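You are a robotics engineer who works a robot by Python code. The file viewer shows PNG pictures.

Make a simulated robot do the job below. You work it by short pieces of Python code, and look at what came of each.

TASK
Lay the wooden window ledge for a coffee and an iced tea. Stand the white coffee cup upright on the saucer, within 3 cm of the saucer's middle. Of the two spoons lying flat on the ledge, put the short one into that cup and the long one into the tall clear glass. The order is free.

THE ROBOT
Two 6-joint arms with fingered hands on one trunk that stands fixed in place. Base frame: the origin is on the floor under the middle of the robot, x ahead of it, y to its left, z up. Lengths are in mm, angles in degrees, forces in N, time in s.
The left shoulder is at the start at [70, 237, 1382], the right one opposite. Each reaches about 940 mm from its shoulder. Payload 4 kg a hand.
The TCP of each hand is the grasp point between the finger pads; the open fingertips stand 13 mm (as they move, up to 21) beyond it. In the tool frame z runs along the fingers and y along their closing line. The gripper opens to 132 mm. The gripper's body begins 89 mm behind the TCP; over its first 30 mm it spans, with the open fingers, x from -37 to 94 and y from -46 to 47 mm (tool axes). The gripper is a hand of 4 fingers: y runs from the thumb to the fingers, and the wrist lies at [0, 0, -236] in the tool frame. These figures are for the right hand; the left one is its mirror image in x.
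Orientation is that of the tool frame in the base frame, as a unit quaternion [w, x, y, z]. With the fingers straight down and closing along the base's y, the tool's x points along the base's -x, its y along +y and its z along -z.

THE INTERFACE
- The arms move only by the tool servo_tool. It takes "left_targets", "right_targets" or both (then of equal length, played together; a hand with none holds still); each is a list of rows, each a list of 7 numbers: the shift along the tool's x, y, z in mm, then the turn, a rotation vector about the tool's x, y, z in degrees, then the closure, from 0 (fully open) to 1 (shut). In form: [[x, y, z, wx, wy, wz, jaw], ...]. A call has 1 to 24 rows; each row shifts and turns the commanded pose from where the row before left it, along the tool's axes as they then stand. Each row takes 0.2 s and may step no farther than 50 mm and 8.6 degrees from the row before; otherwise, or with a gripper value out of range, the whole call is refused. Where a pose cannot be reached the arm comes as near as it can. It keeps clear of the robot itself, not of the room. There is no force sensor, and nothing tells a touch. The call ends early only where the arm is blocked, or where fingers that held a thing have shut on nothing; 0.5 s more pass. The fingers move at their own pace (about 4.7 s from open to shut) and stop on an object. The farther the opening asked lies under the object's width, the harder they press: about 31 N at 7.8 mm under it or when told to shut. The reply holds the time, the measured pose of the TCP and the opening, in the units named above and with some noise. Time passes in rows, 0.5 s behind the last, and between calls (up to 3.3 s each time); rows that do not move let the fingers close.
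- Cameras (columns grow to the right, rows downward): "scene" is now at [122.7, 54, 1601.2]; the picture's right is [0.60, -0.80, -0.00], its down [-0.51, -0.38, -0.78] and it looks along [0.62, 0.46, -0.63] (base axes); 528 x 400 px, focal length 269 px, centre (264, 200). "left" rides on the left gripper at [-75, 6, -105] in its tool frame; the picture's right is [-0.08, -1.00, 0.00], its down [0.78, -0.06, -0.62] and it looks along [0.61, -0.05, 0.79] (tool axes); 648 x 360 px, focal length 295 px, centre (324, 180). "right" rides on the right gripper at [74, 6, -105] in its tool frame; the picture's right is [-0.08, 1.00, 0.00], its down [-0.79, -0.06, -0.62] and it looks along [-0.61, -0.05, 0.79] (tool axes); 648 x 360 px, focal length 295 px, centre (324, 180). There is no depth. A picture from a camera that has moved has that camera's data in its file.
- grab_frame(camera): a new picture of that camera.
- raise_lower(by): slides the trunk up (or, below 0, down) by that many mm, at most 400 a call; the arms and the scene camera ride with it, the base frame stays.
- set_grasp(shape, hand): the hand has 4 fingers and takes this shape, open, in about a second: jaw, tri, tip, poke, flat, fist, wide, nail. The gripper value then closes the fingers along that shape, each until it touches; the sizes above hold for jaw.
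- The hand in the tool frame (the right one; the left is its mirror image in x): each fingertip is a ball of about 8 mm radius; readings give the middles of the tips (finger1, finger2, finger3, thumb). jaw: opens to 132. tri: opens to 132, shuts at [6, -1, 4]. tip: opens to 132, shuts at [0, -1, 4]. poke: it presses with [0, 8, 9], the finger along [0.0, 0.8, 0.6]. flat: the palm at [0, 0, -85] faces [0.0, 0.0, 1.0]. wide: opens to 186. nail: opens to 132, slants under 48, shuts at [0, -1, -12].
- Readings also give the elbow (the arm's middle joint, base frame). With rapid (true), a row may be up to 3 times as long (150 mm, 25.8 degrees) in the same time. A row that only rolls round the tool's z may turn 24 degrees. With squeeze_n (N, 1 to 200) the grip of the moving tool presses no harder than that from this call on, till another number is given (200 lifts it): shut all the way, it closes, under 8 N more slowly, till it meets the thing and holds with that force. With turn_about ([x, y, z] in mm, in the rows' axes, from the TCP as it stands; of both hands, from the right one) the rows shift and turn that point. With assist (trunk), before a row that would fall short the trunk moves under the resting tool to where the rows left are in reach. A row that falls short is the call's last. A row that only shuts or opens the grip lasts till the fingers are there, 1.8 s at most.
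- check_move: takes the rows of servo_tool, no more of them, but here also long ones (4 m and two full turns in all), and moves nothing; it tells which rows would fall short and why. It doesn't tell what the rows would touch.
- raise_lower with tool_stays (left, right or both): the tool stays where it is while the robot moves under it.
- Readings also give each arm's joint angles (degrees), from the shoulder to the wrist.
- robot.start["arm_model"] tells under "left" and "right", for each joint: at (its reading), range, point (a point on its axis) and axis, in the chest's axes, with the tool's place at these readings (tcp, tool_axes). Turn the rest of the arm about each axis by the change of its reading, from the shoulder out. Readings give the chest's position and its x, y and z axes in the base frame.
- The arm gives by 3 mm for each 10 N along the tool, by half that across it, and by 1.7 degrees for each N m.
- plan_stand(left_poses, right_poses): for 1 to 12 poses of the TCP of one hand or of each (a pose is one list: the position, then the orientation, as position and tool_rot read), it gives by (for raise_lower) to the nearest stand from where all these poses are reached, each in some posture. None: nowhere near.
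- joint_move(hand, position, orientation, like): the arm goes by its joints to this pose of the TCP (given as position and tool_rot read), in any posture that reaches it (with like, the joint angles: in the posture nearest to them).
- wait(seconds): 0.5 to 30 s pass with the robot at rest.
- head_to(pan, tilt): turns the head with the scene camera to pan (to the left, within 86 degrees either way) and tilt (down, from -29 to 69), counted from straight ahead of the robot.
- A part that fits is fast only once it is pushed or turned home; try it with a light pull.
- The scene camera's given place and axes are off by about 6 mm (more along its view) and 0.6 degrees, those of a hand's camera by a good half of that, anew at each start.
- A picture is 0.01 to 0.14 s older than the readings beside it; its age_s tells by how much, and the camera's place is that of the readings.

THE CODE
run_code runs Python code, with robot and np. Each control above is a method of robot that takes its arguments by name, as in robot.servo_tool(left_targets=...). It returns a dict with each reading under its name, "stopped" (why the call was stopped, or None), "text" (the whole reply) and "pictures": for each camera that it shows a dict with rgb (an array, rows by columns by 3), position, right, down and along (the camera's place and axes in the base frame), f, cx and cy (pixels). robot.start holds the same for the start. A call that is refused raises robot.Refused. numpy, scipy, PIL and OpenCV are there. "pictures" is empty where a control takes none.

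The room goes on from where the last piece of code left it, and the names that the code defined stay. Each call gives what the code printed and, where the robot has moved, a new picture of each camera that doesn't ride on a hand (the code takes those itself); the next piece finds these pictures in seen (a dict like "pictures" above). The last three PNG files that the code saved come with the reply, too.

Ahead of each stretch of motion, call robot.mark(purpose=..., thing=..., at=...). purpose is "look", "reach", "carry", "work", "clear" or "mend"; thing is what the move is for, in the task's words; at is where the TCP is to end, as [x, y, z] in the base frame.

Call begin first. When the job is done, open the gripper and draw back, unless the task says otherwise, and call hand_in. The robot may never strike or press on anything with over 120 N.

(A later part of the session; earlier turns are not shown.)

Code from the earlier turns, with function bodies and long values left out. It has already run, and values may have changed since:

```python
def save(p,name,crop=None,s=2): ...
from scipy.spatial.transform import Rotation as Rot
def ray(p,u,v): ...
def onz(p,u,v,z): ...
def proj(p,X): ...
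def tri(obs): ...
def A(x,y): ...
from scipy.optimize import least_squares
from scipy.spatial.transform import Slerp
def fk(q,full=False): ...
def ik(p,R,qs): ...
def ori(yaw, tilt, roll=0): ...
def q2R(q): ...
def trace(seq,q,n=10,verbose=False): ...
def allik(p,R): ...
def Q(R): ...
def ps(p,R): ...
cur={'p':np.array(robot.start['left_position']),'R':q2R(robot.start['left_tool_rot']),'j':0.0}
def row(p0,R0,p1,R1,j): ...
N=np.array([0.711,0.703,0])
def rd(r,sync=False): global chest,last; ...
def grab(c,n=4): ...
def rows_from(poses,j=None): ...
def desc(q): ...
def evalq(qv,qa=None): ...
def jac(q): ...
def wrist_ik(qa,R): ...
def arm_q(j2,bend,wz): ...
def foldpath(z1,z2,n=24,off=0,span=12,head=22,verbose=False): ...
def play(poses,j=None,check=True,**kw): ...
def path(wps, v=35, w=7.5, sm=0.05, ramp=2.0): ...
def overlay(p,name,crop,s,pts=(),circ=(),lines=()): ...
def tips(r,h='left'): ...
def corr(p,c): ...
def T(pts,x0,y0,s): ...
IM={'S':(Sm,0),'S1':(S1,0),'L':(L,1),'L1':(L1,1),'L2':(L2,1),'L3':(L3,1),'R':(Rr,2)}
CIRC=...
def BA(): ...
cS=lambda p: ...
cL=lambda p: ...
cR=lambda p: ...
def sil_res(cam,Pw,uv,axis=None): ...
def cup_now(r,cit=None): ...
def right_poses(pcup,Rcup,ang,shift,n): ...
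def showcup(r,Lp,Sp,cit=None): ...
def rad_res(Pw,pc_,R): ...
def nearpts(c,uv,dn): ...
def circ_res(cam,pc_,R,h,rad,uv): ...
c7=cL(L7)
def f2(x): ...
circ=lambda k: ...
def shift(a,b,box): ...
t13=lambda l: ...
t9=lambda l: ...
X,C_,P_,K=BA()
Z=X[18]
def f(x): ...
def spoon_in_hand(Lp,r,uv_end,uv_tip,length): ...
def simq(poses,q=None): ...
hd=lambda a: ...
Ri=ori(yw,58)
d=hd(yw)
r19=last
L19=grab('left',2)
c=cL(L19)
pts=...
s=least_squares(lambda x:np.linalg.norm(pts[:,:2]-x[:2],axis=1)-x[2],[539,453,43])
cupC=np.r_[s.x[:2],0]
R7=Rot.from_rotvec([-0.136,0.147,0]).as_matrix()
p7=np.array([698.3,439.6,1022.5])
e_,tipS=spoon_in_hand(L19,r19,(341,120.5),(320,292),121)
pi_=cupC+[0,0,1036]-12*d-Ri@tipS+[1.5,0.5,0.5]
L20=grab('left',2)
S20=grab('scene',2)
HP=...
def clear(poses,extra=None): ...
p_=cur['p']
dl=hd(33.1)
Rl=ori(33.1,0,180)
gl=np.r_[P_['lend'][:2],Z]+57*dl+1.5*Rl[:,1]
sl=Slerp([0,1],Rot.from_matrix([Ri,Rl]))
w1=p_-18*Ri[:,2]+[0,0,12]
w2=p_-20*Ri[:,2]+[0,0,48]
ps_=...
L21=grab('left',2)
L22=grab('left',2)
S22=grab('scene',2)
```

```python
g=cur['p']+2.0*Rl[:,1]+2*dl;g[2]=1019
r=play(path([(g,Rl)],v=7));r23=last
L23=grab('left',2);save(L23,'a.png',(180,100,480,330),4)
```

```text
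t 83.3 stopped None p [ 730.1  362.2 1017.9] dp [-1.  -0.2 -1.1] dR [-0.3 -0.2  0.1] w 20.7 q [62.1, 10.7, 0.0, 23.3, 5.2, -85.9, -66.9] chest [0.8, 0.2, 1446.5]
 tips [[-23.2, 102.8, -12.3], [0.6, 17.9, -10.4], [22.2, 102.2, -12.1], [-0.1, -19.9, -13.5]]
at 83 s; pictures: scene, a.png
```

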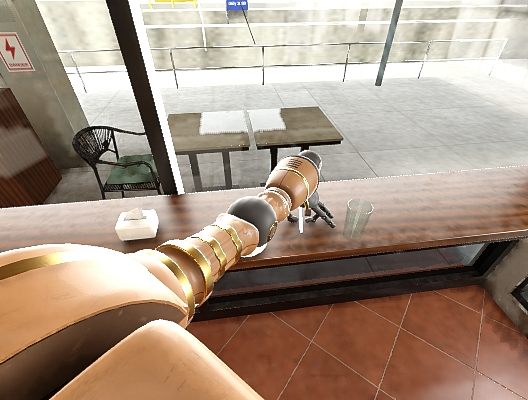

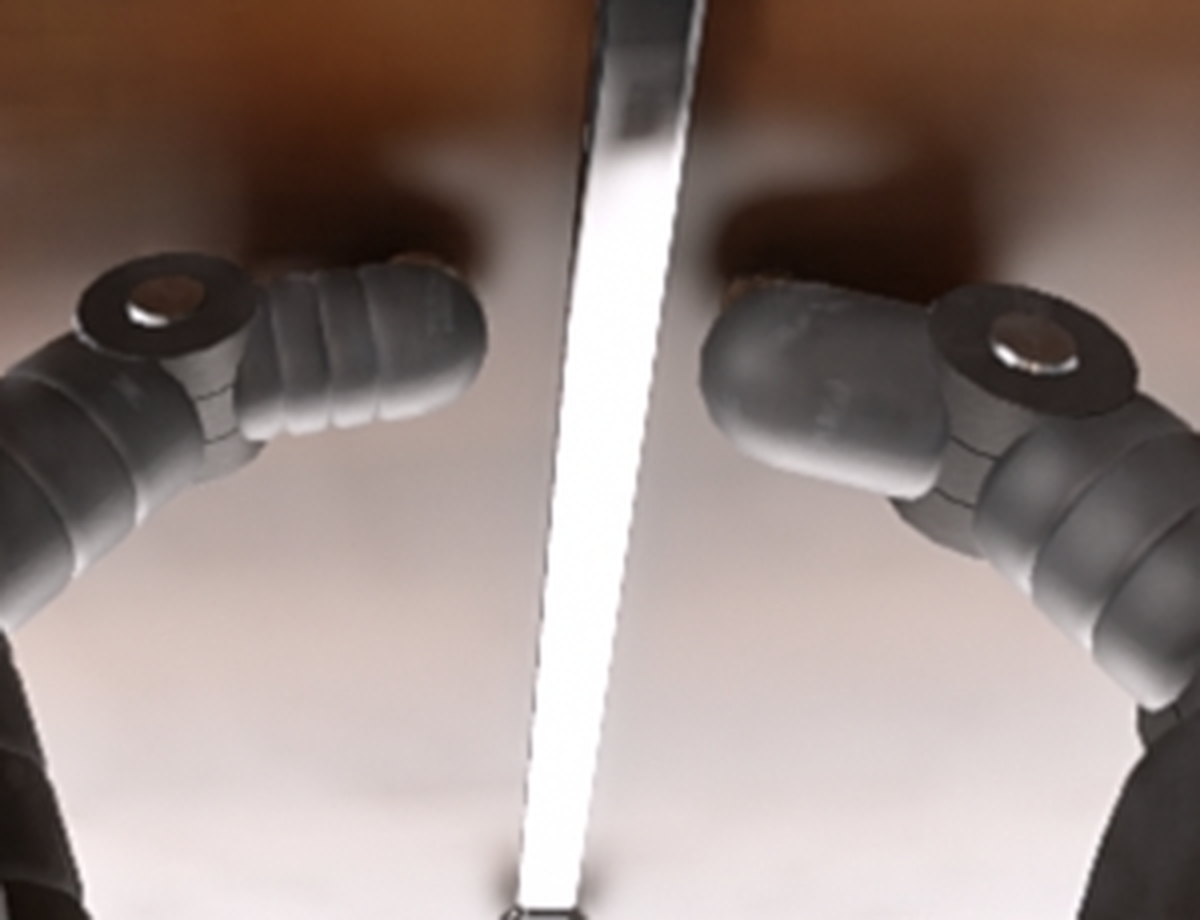

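```python
p_=cur['p']+[0,0,-1.6]-0.5*Rl[:,1]
r=play([(p_,Rl),(p_,Rl),(p_,Rl)],j=[cur['j'],cur['j'],1.0],squeeze_n=7);r24=last
L24=grab('left',1);save(L24,'b.png',(180,100,480,330),4)
if r and r['left_gripper_width']>1.5:
    robot.mark(purpose='carry',thing='long spoon',at=[795,172,1180])
    r=play([(p_+[0,0,h],Rl) for h in (5,12,20,28,36,42)]);r25=last
L25=grab('left',1);save(L25,'a.png');S25=grab('scene',2);save(S25,'c.png',(260,170,350,260),10)
```

```text
t 85.2 stopped None p [ 729.8  361.5 1018.4] dp [-1.  -1.4  1. ] dR [-0.4 -0.1  0.2] w 5.5 q [62.5, 10.7, 0.0, 22.4, 5.4, -85.3, -67.0] chest [-0.6, -0.2, 1447.1]
 tips [[-22.8, 98.0, -9.0], [0.6, 9.5, -10.8], [22.7, 97.9, -8.3], [0.4, -13.1, -13.3]]
t 87.0 stopped None p [ 729.2  362.8 1057.7] dp [-1.6 -0.1 -1.7] dR [-0.2 -0.2  0.1] w 2.6 q [60.5, 11.1, 0.0, 33.1, 5.7, -94.2, -66.3] chest [0.9, 0.2, 1446.7]
 tips [[-23.1, 85.4, 0.3], [0.6, 9.5, -10.8], [23.7, 77.7, 2.8], [-0.4, -13.1, -11.8]]
at 87 s; pictures: scene, b.png, a.png, c.png
```

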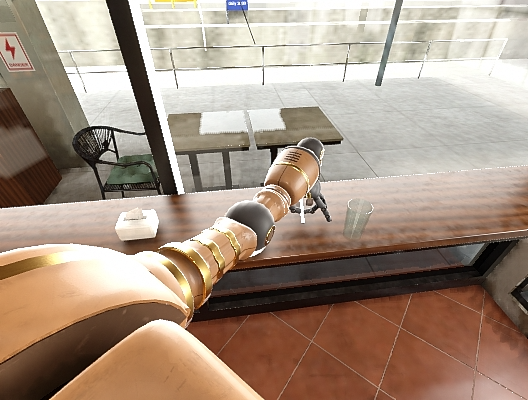

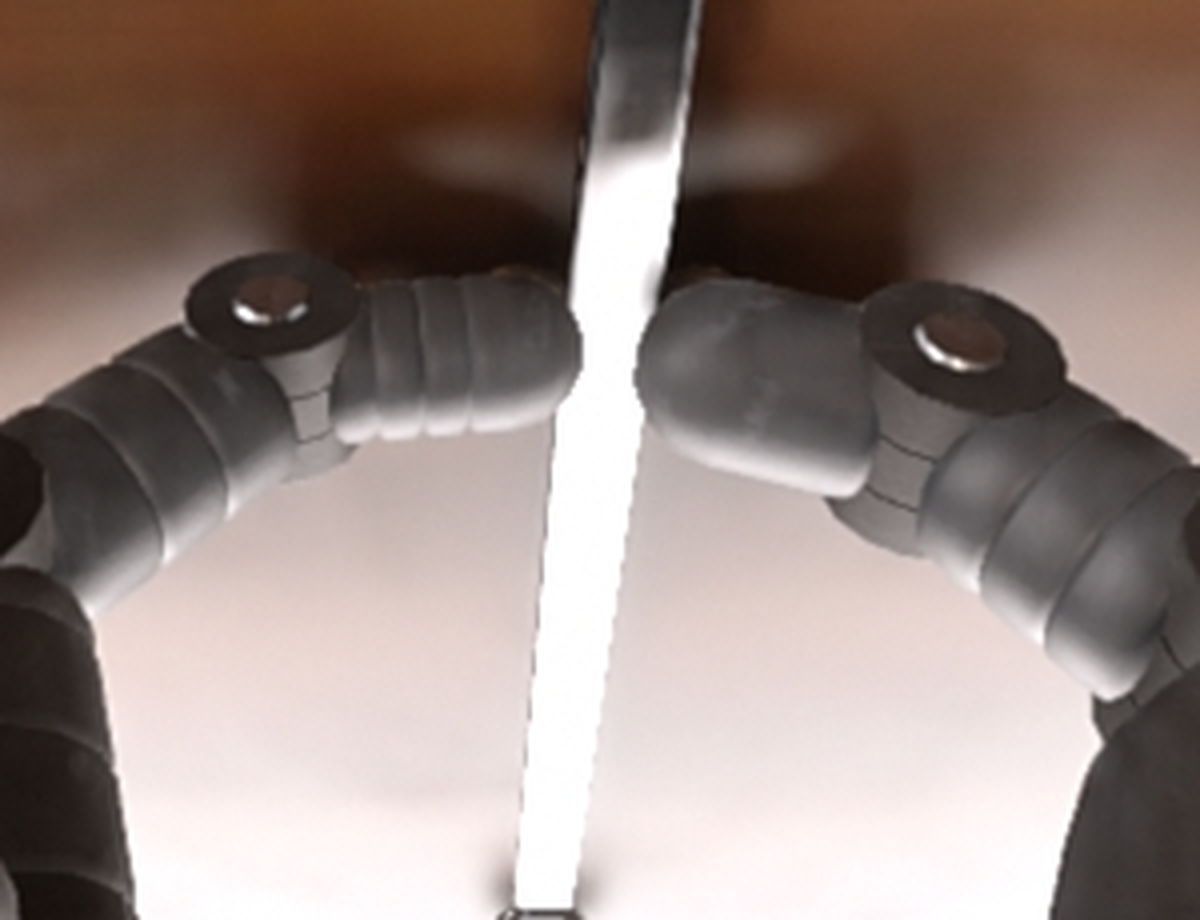

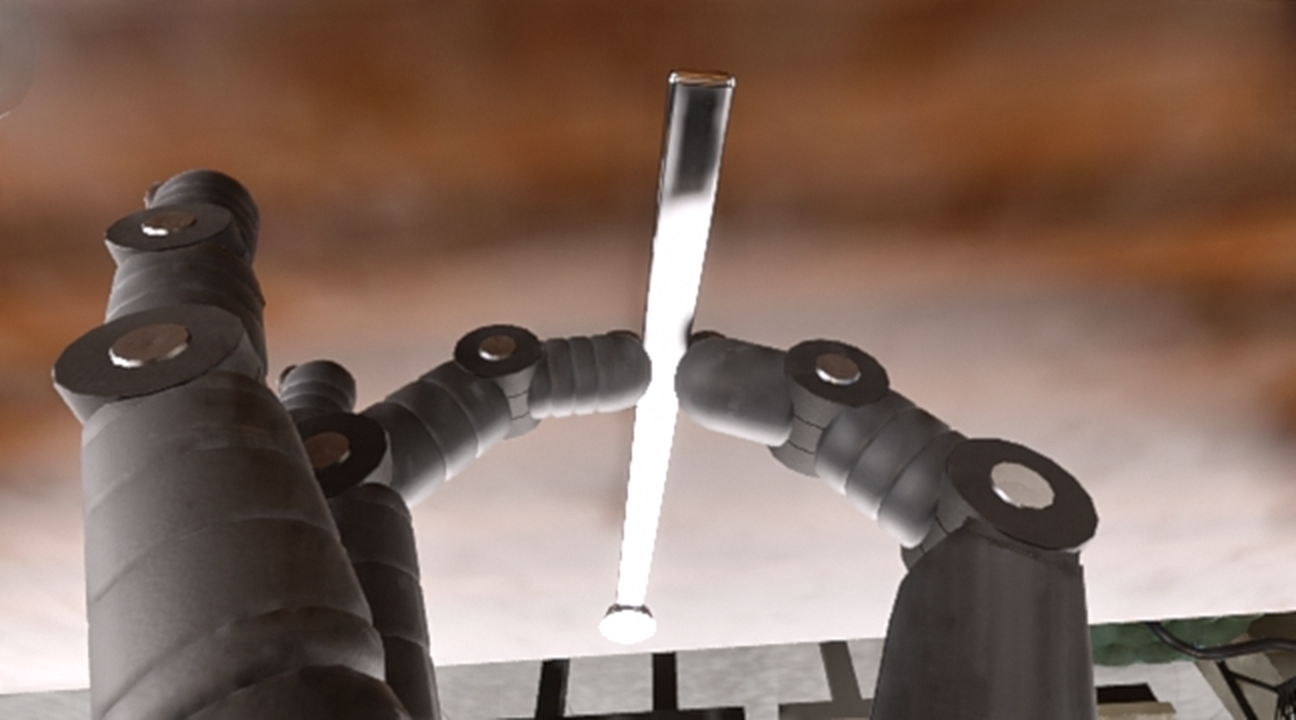

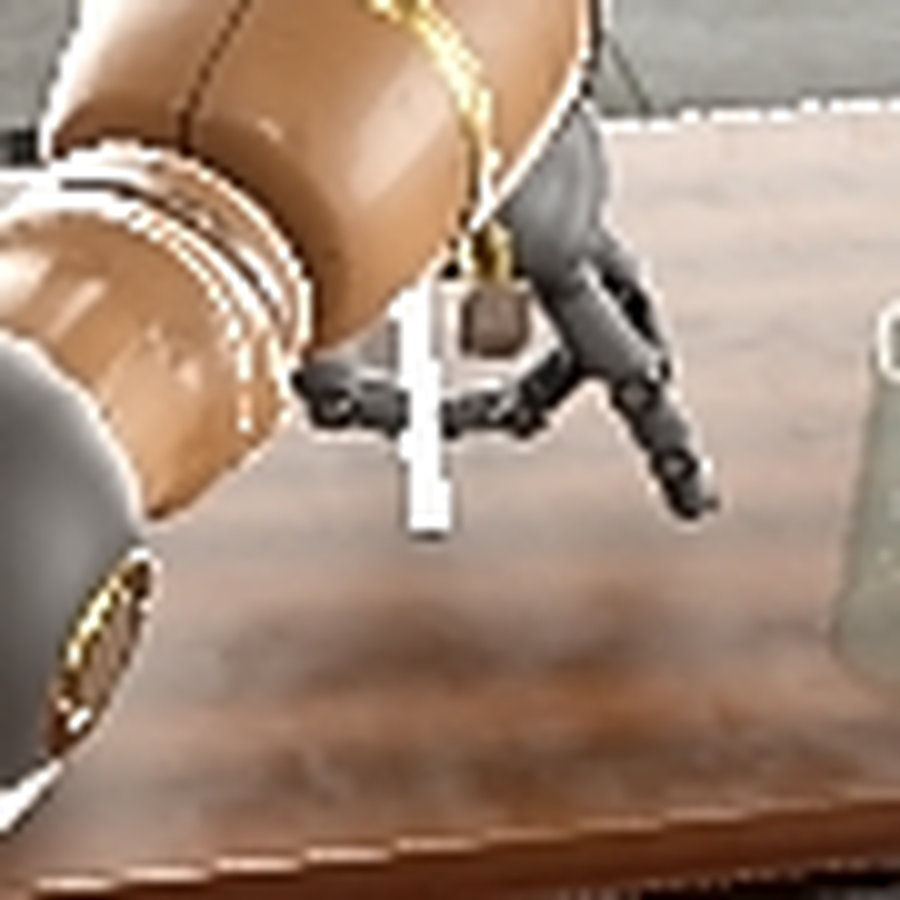

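```python
e_,tipL=spoon_in_hand(L25,r25,(351.5,39.5),(313.5,322),211);print(e_,tipL,np.degrees(np.arctan2(tipL[2]-e_[2],tipL[0]-e_[0])),np.array(r25['left_position'])+Rl@tipL)
IM['L19']=(L19,1);CIRC['gfoot'][1]['L19']=T([(470,40),(488,57),(515,62),(545,52),(554,35)],0,0,2)
overlay(cL(L19),'a.png',(210,0,310,50),10,pts=circ(K['gfoot'])[::2])
gC=np.r_[K['grim'][:2],0]
for yw in (-75,-65,-55,-45):
    for ti in (60,72):
        Ri=ori(yw,ti);d=hd(yw)
        pa=gC+[0,0,1175]-Ri@tipL;pi_=gC+[0,0,1035]-12*d-Ri@tipL
        sl=Slerp([0,1],Rot.from_matrix([cur['R'],Ri]))
        ps_=path([(np.array([740,335,1210.]),sl(0.45).as_matrix()),(pa+[-12,60,0],sl(0.9).as_matrix()),(pa,Ri),(pi_,Ri)],v=25,w=6)
        print(yw,ti,np.round(pa),simq(ps_)[1])
```

```text
[-56.504  -2.653 -10.601] [153.641  -2.474   8.369] 5.15804463811455 [ 856.557  448.776 1049.331]
-75 60 [ 792.  131. 1312.] end [ 62.   9.   0.  31.  64. -85.   6.] err 8.6 margin [ 86.  32.   8. 100.  12. 107.] maxJ2 17 minJ6 85 step 13 n 24
-75 72 [ 785.  160. 1324.] end [ 61.  13.   0.  25.  78. -86.  -2.] err 16.5 margin [ 88.  34.   8.  86.  11. 107.] maxJ2 19 minJ6 86 step 11 n 24
-65 60 [ 804.  136. 1312.] end [ 53.   9.   0.  47.  62. -79.  19.] err 0.0 margin [ 92.  32.  15. 102.  11. 107.] maxJ2 17 minJ6 79 step 8 n 24
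-65 72 [ 791.  163. 1324.] end [ 87.  13.   0. -28.  81. -71. -27.] err 5.2 margin [ 67.  34. -39.  83.  14. 107.] maxJ2 19 minJ6 70 step 9 n 25
-55 60 [ 814.  142. 1312.] end [ 47.   8.   0.  58.  57. -73.  30.] err 0.0 margin [100.  31.  27. 107.   9. 107.] maxJ2 18 minJ6 73 step 7 n 25
-55 72 [ 797.  167. 1324.] end [ 41.  13.   0.  62.  74. -68.  24.] err 0.0 margin [ 98.  34.  21.  90.  10. 107.] maxJ2 21 minJ6 68 step 7 n 26
-45 60 [ 823.  150. 1312.] end [ 43.   7.   0.  65.  50. -67.  40.] err 0.0 margin [104.  30.  30. 110.   9. 107.] maxJ2 19 minJ6 67 step 7 n 27
-45 72 [ 802.  171. 1324.] end [ 36.  12.   0.  72.  66. -60.  34.] err 0.0 margin [102.  34.  29.  96.  10. 107.] maxJ2 22 minJ6 60 step 7 n 27
at 87 s; pictures: a.png
```

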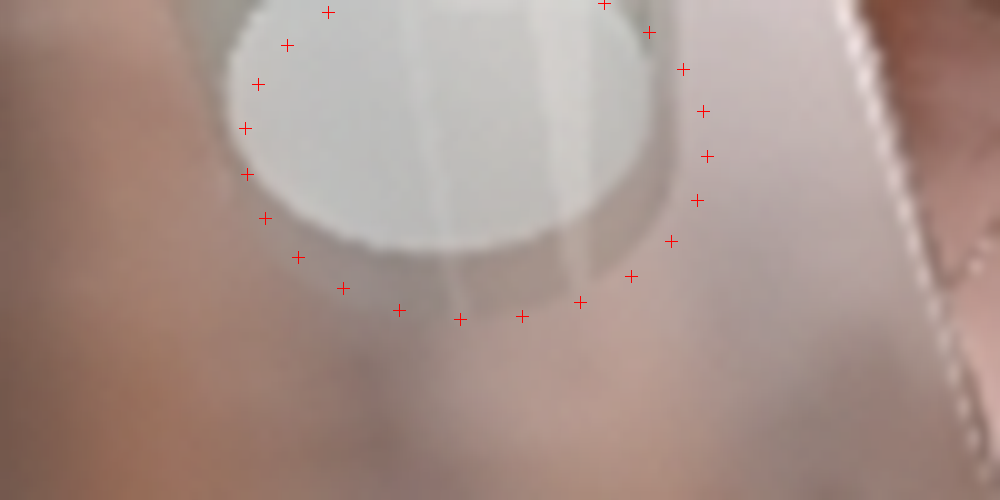

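```python
yw=-55;Ri=ori(yw,69);d=hd(yw);gC=np.array([773.5,198.5,0])
pa=gC+[0,0,1172]-Ri@tipL;pi_=gC+[0,0,1036]-13*d-Ri@tipL
sl=Slerp([0,1],Rot.from_matrix([cur['R'],Ri]))
ps_=path([(np.array([735,338,1215.]),sl(0.45).as_matrix()),(pa+[-15,60,2],sl(0.9).as_matrix()),(pa,Ri)],v=25,w=6)
T_=np.array([p+R@tipL for p,R in ps_]);print(np.round(np.c_[T_,T_@N,np.linalg.norm((T_-gC)[:,:2],axis=1)]))
cl=clear(ps_,[tipL]);print(simq(ps_)[1],cl)
if min(cl.values())>=12 and (T_@N).max()<950 and T_[:,2].min()>1040:
    robot.mark(purpose='carry',thing='long spoon',at=pi_.tolist())
    r=play(ps_);r26=last
    L26=grab('left',3);S26=grab('scene',3)
    overlay(cL(L26),'a.png',(200,180,450,360),5,pts=np.r_[circ(K['grim'])[::3],circ(K['gfoot'])[::6]]);overlay(cS(S26),'b.png',(290,100,440,250),7,pts=circ(K['grim'])[::6]);save(L26,'c.png')
```

```text
[[ 856.  451. 1055.  926.  265.]
 [ 852.  454. 1062.  925.  267.]
 [ 845.  459. 1072.  923.  270.]
 [ 837.  462. 1082.  920.  271.]
 [ 829.  464. 1091.  915.  271.]
 [ 820.  464. 1100.  909.  270.]
 [ 811.  463. 1110.  902.  267.]
 [ 802.  461. 1119.  894.  264.]
 [ 794.  455. 1127.  884.  257.]
 [ 787.  444. 1133.  872.  246.]
 [ 783.  428. 1138.  858.  230.]
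 [ 780.  409. 1143.  842.  211.]
 [ 777.  390. 1147.  826.  191.]
 [ 774.  368. 1153.  809.  170.]
 [ 772.  346. 1159.  792.  148.]
 [ 770.  323. 1166.  774.  124.]
 [ 769.  297. 1172.  756.   99.]
 [ 770.  265. 1176.  734.   67.]
 [ 771.  232. 1174.  711.   33.]
 [ 773.  210. 1173.  697.   11.]
 [ 773.  199. 1172.  690.    0.]]
end [ 52.  12.   0.  68.  64. -77.  40.] err 0.0 margin [100.  34.  26.  96.   8. 107.] maxJ2 20 minJ6 77 step 7 n 21 {'glass': 15, 'cup': 110, 'handle': 81, 'sp': 102}
t 91.6 stopped None p [ 803.1  161.  1315.6] dp [ 0.5 -0.2 -2.8] dR [ 0.5  0.2 -0.4] w 2.6 q [52.4, 11.7, 0.0, 67.3, 64.6, -77.5, 39.9] chest [0.8, 0.5, 1446.7]
 tips [[-22.6, 81.2, 2.8], [0.6, 9.5, -10.8], [23.7, 77.7, 2.8], [-0.4, -13.1, -11.8]]
at 92 s; pictures: scene, a.png, b.png, c.png
```

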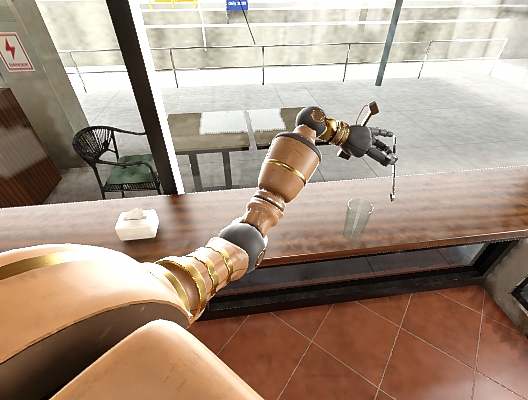

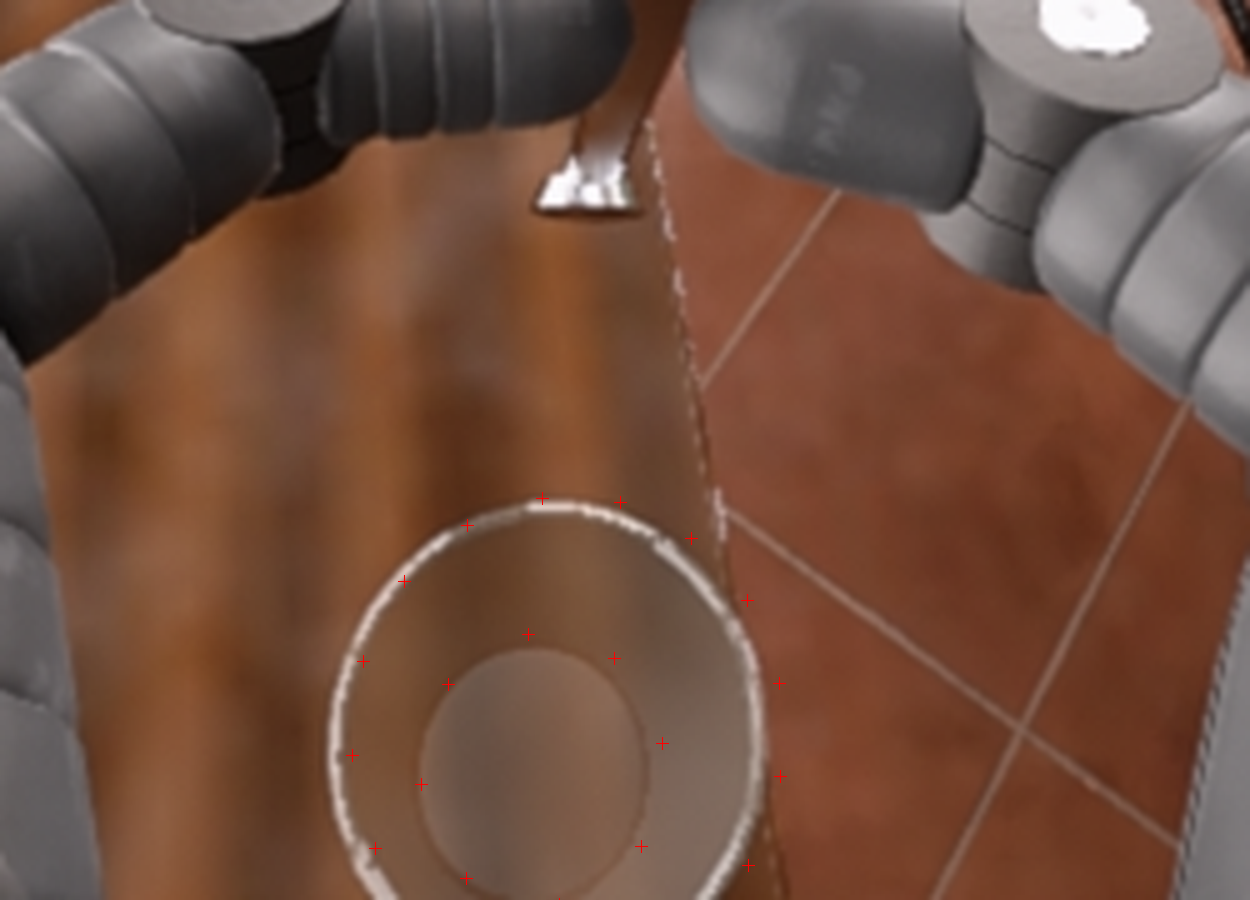

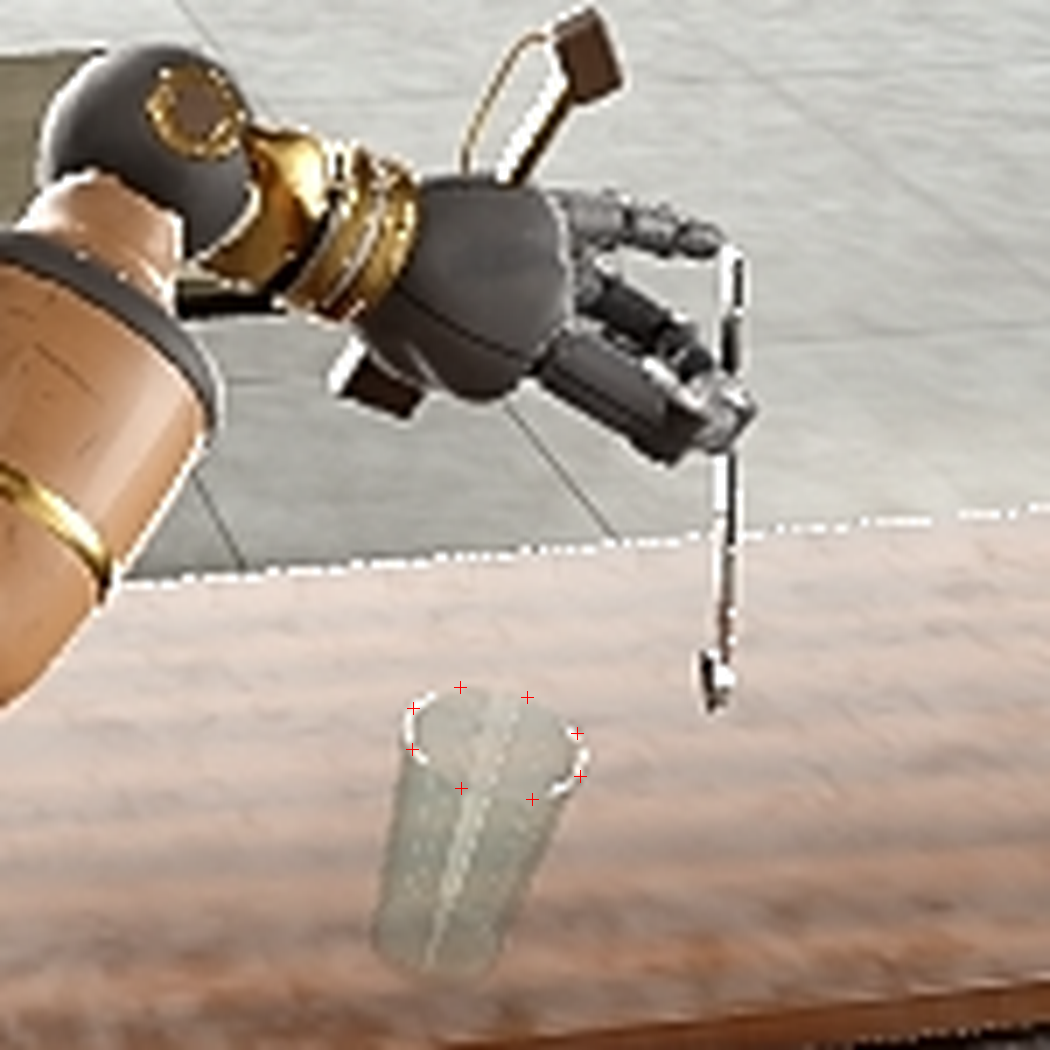

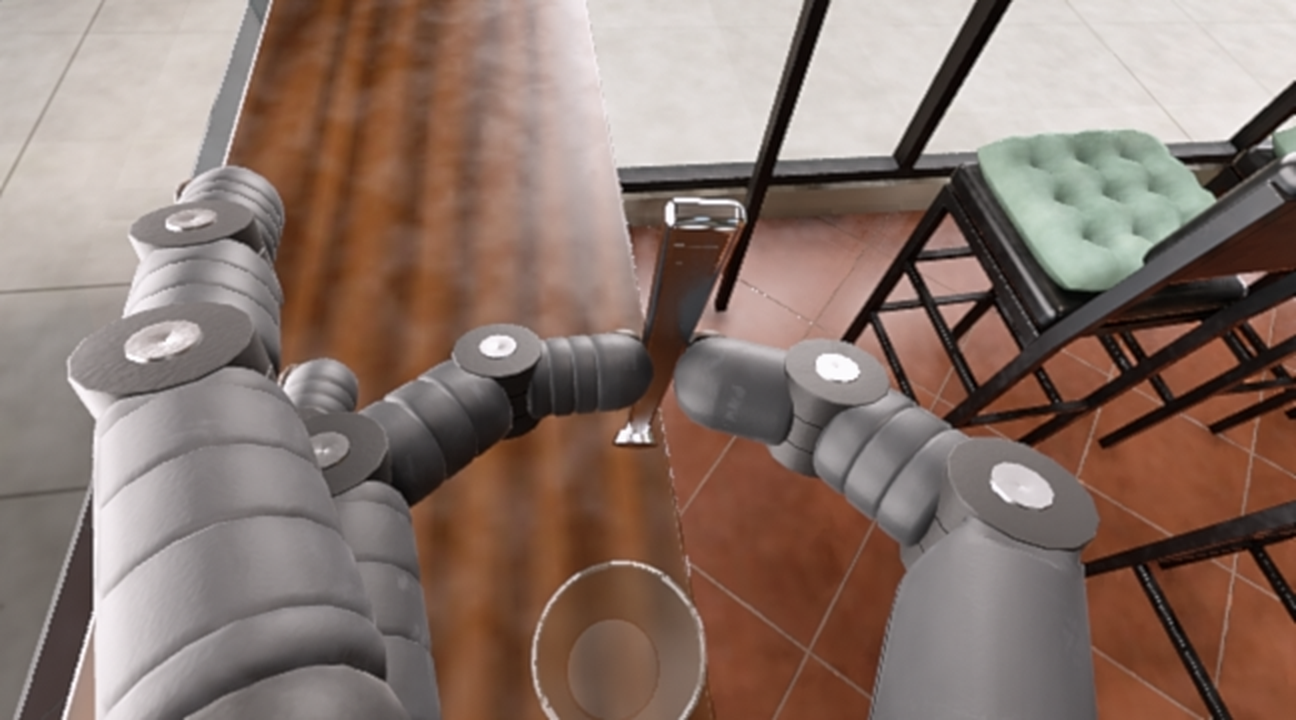

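```python
c=cL(L26);s_=cS(S26);pt=np.array(r26['left_position']);Rt=q2R(r26['left_tool_rot'])
tp,e1=tri([(c,*T([(588,214)],200,180,5)[0]),(s_,*T([(712,710)],290,100,7)[0])])
en,e2=tri([(c,352.5,106.5),(s_,*T([(733,250)],290,100,7)[0])])
print(tp,e1,en,e2,np.linalg.norm(tp-en));tipL=Rt.T@(tp-pt);endL=Rt.T@(en-pt);print(tipL,endL,np.degrees(np.arctan2(tipL[2]-endL[2],tipL[0]-endL[0])))
pts=np.array([onz(c,u,v,1146.5) for u,v in T([(335,745),(355,655),(430,552),(555,505),(665,548),(740,640),(759,735),(715,885),(375,885)],200,180,5)])
s=least_squares(lambda x:np.linalg.norm(pts[:,:2]-x[:2],axis=1)-x[2],[773,198,36]);print('rim',s.x);gC=np.r_[s.x[:2],0]
print(onz(c,*T([(420,775)],200,180,5)[0],1031),onz(c,*T([(648,770)],200,180,5)[0],1031))
L26b=grab('left',1);print(shift(L26,L26b,(300,208,335,228)))
```

```text
[ 820.882  128.629 1165.737] [array([ 0.1, -0.5]), array([-0.2,  0. ])] [ 792.784  172.881 1370.645] [array([ 0.1, -0.7]), array([-0.1,  0. ])] 211.50596271566494
[126.523  -2.399  88.369] [-45.671  -2.238 -34.448] 35.498369080991026
rim [773.965 200.712  35.819]
[ 793.997  217.322 1031.   ] [ 751.174  184.635 1031.   ]
(array([0., 0.]), 1.0)
at 92 s; pictures: none, as the robot has not moved
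```

```python
Ra=ori(yw,47);pa=gC+[0,0,1163]+2*d-Ra@tipL+[0,0,2.5]
Rf=ori(yw,39);pf=gC+[0,0,1036]-14*d-Rf@tipL+[0,0,2.5]
ps_=path([(pa,Ra)],v=15,w=3.5)
print(simq(ps_+[(pf,Rf)])[1],np.round([(p+R@tipL)[2] for p,R in ps_]))
robot.mark(purpose='carry',thing='long spoon',at=pf.tolist())
r=play(ps_);r27=last
L27=grab('left',2);S27=grab('scene',3);tp=np.array(r27['left_position'])+q2R(r27['left_tool_rot'])@tipL;print(tp)
overlay(cL(L27),'a.png',(200,80,450,290),5,pts=[tp]);overlay(cS(S27),'b.png',(290,100,440,250),7,pts=[tp])
```

```text
end [ 55.   6.   0.  57.  37. -90.  38.] err 0.0 margin [109.  29.  55. 101.  19. 127.] maxJ2 12 minJ6 78 step 9 n 10 [1168. 1167. 1165. 1165. 1164. 1164. 1165. 1165. 1165.]
t 93.7 stopped None p [ 788.   184.2 1318.1] dp [-1.5  1.5 -0.2] dR [-0.2  0.2  0.1] w 2.7 q [61.2, 9.6, 0.0, 64.6, 45.1, -96.1, 45.2] chest [0.7, 0.2, 1446.7]
 tips [[-24.2, 78.3, 4.3], [0.6, 9.5, -10.8], [23.7, 77.7, 2.8], [-0.4, -13.1, -11.8]]
[ 773.671  201.262 1165.37 ]
at 94 s; pictures: scene, a.png, b.png
```

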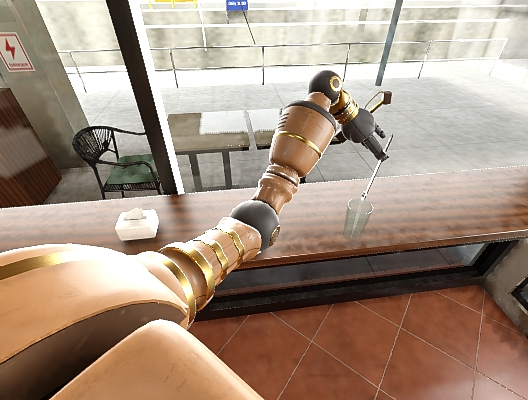

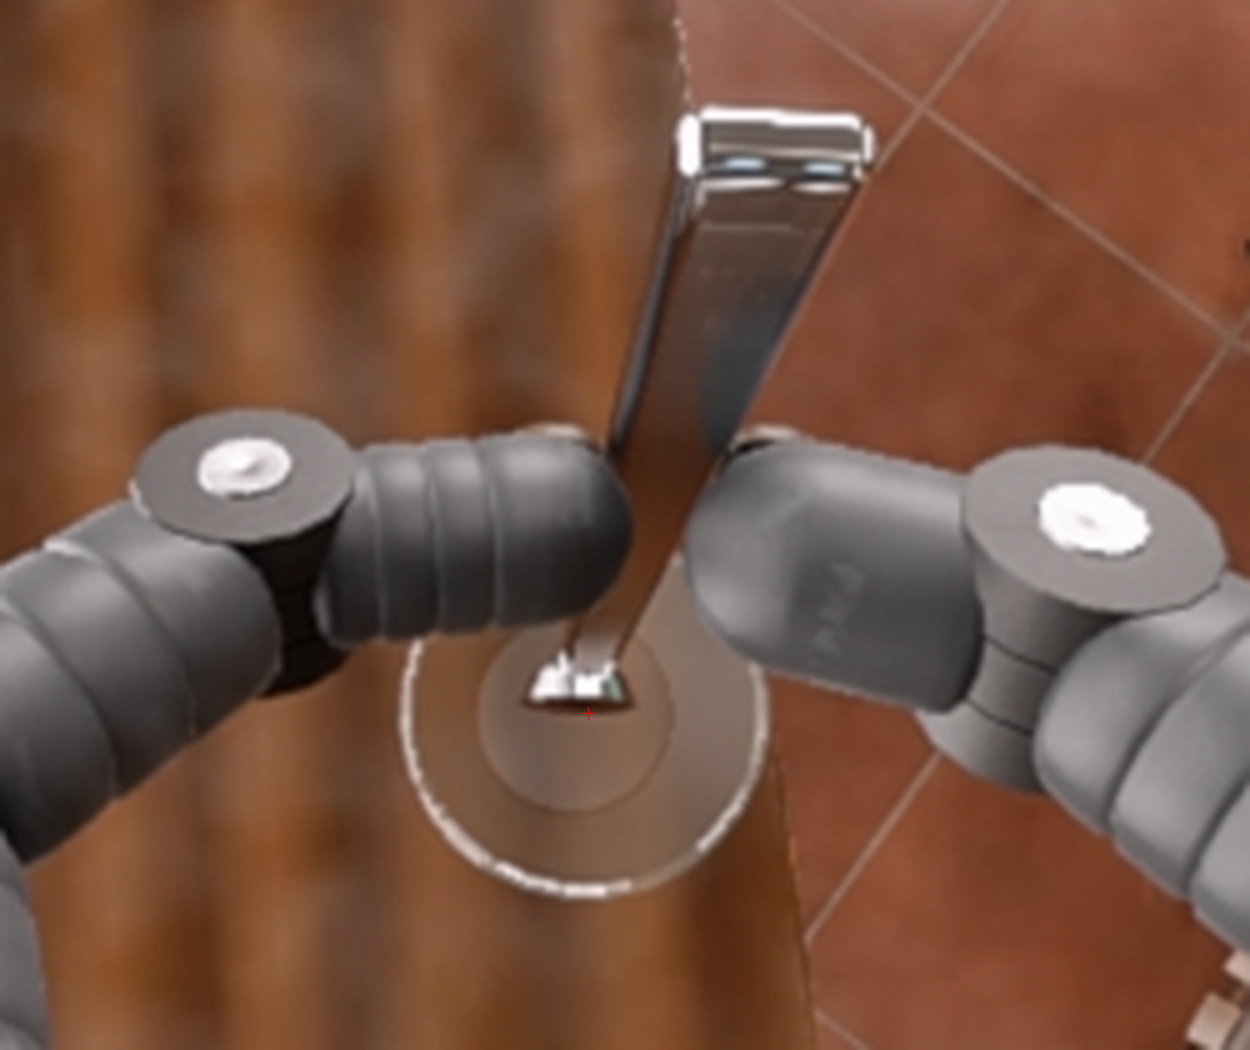

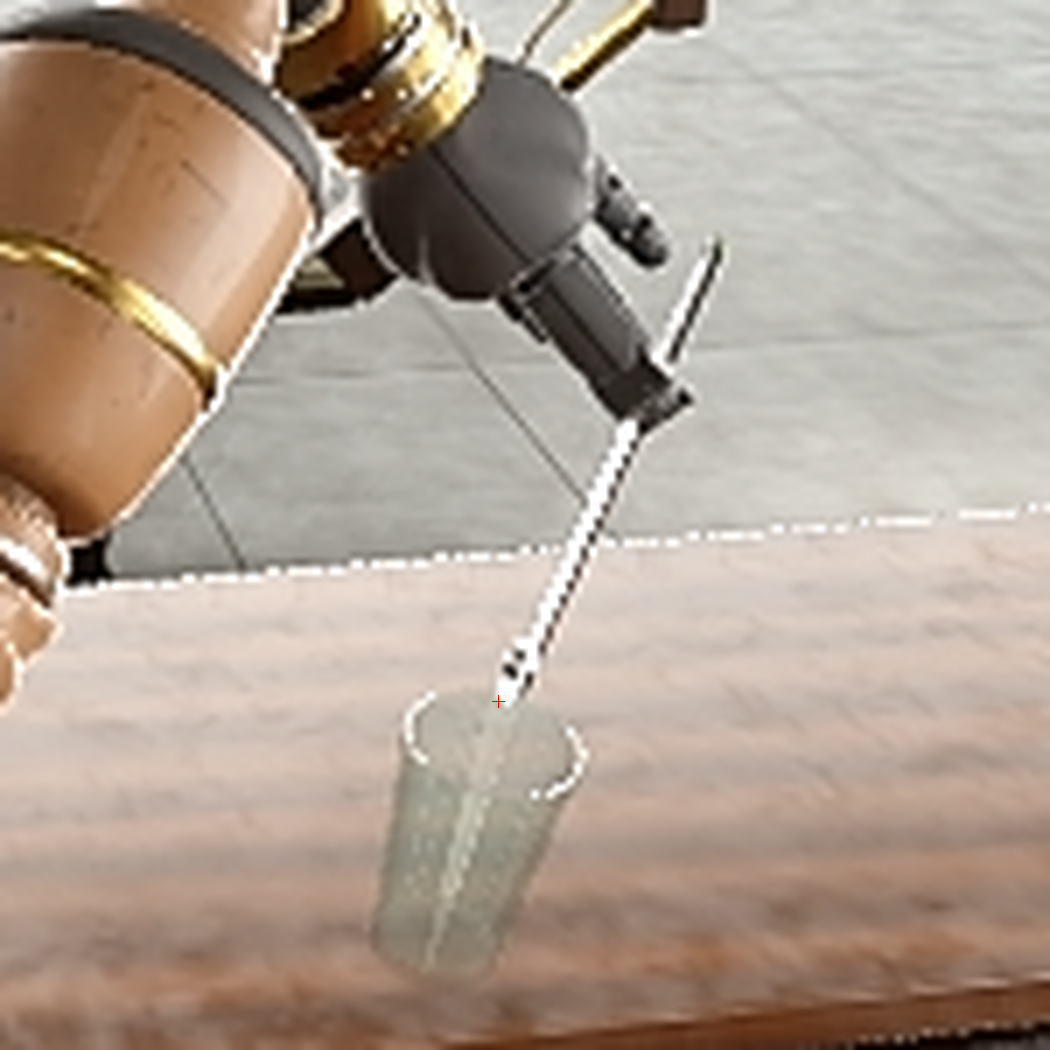

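```python
pf=gC+[0,0,1032.5]-15*d-Rf@tipL+[0,-1,1.2]
robot.mark(purpose='carry',thing='long spoon',at=pf.tolist())
r=play(path([(pf,Rf)],v=18,ramp=3));r28=last
L28=grab('left',2);S28=grab('scene',3);tp=np.array(r28['left_position'])+q2R(r28['left_tool_rot'])@tipL;print(tp)
overlay(cL(L28),'a.png',(200,80,450,290),5,pts=[tp]);overlay(cS(S28),'b.png',(290,100,440,250),7,pts=[tp])
```

```text
t 96.2 stopped None p [ 789.8  179.6 1182.2] dp [-2.   1.2  0.2] dR [0.3 0.  0.1] w 2.7 q [54.4, 6.5, 0.0, 57.7, 36.9, -89.6, 37.5] chest [0.9, 0.4, 1446.7]
 tips [[-24.2, 78.3, 4.3], [0.6, 9.5, -10.8], [23.7, 77.7, 2.8], [-0.4, -13.1, -11.8]]
[ 763.182  213.134 1033.91 ]
at 96 s; pictures: scene, a.png, b.png
```

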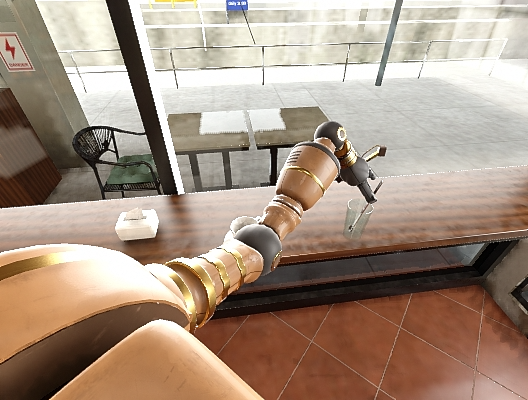

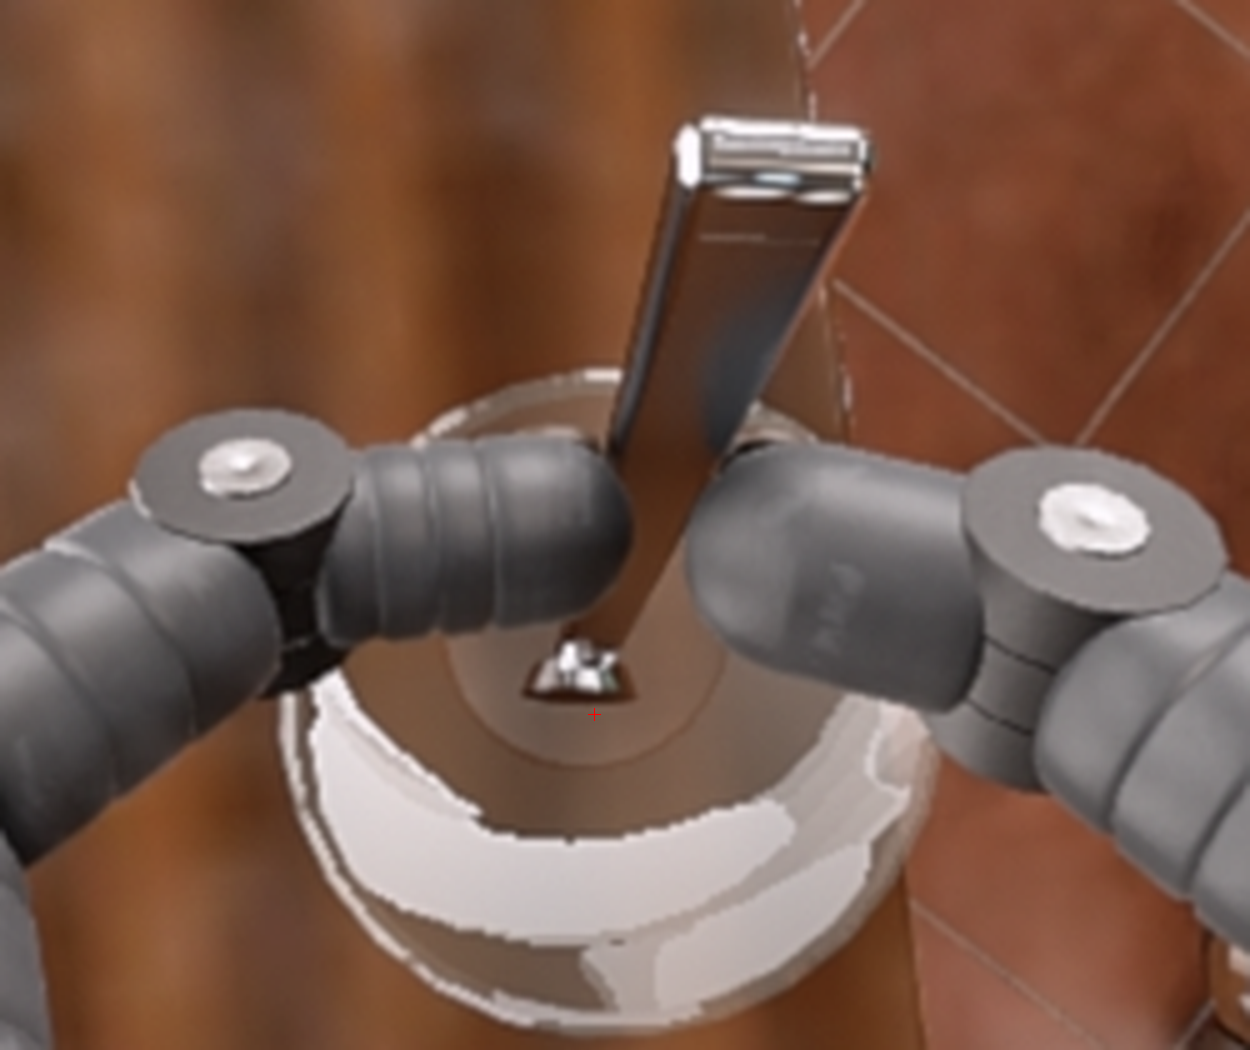

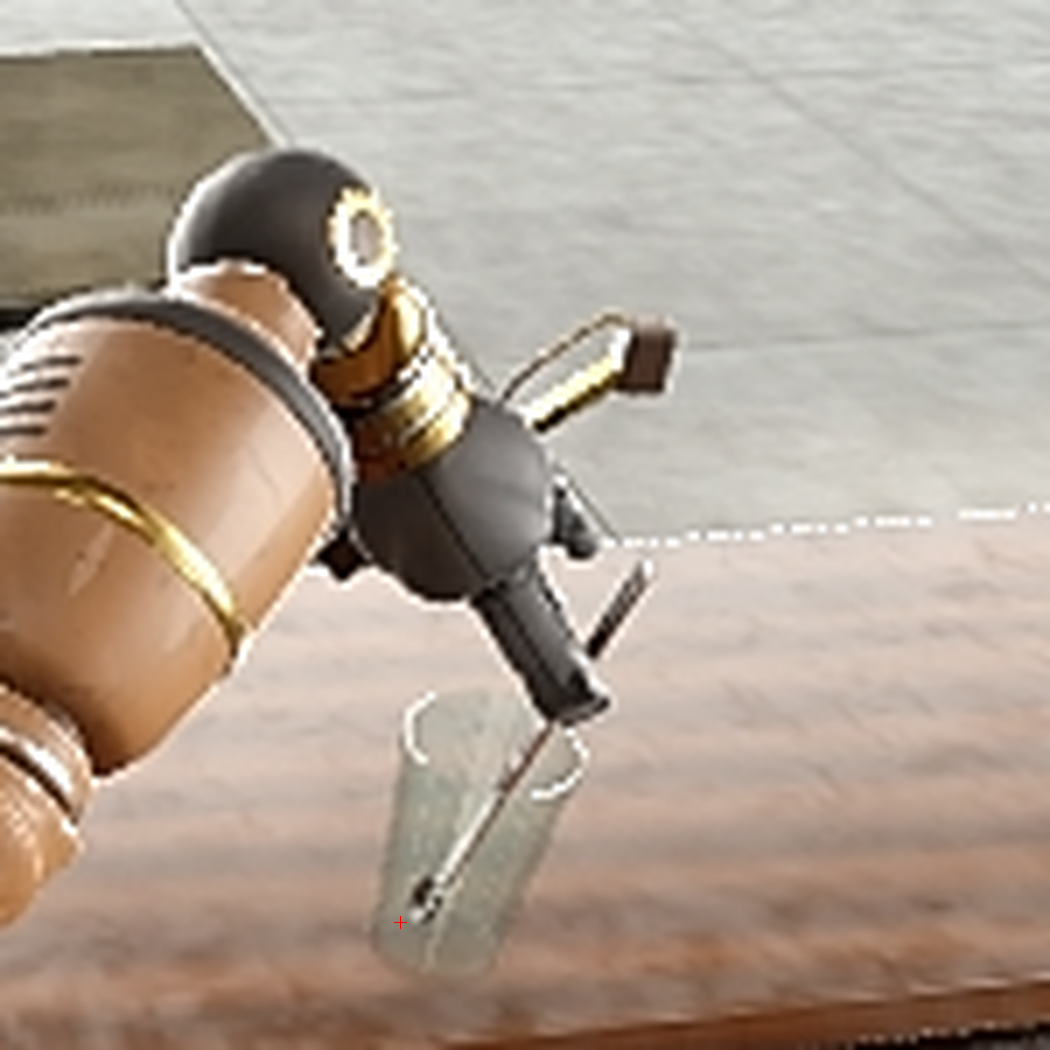

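```python
Rf2=ori(yw,34.5);pf2=cur['p']+Rf@tipL-Rf2@tipL+[0,0,-2.5]
robot.mark(purpose='carry',thing='long spoon',at=pf2.tolist())
ps_=path([(pf2,Rf2)],v=7,ramp=1)
r=play(ps_)
pend=np.array([620,235,1330.]);Rend=ori(-45,68)
robot.mark(purpose='clear',thing='long spoon',at=pend.tolist())
r=play([ps_[-1]],j=1-40/132);r29=last
L29=grab('left',2);S29=grab('scene',3);save(L29,'a.png');save(S29,'b.png',(290,100,440,250),7)
```

```text
t 97.3 stopped None p [ 797.6  170.  1174.9] dp [-0.8  1.  -0.8] dR [-0.2 -0.1 -0. ] w 2.7 q [57.4, 4.2, 0.0, 52.7, 31.0, -89.7, 37.6] chest [0.6, 0.4, 1446.7]
 tips [[-24.2, 78.3, 4.3], [0.6, 9.5, -10.8], [23.7, 77.7, 2.8], [-0.4, -13.1, -11.8]]
t 99.0 stopped None p [ 798.   170.  1175.4] dp [-0.4  1.  -0.3] dR [-0.2 -0.1 -0. ] w 39.2 q [57.4, 4.2, 0.0, 52.6, 31.1, -89.7, 37.5] chest [0.8, 0.2, 1446.7]
 tips [[-22.5, 100.2, -10.6], [0.5, 28.5, -10.4], [22.8, 101.3, -9.7], [-0.5, -30.4, -11.9]]
at 99 s; pictures: scene, a.png, b.png
```

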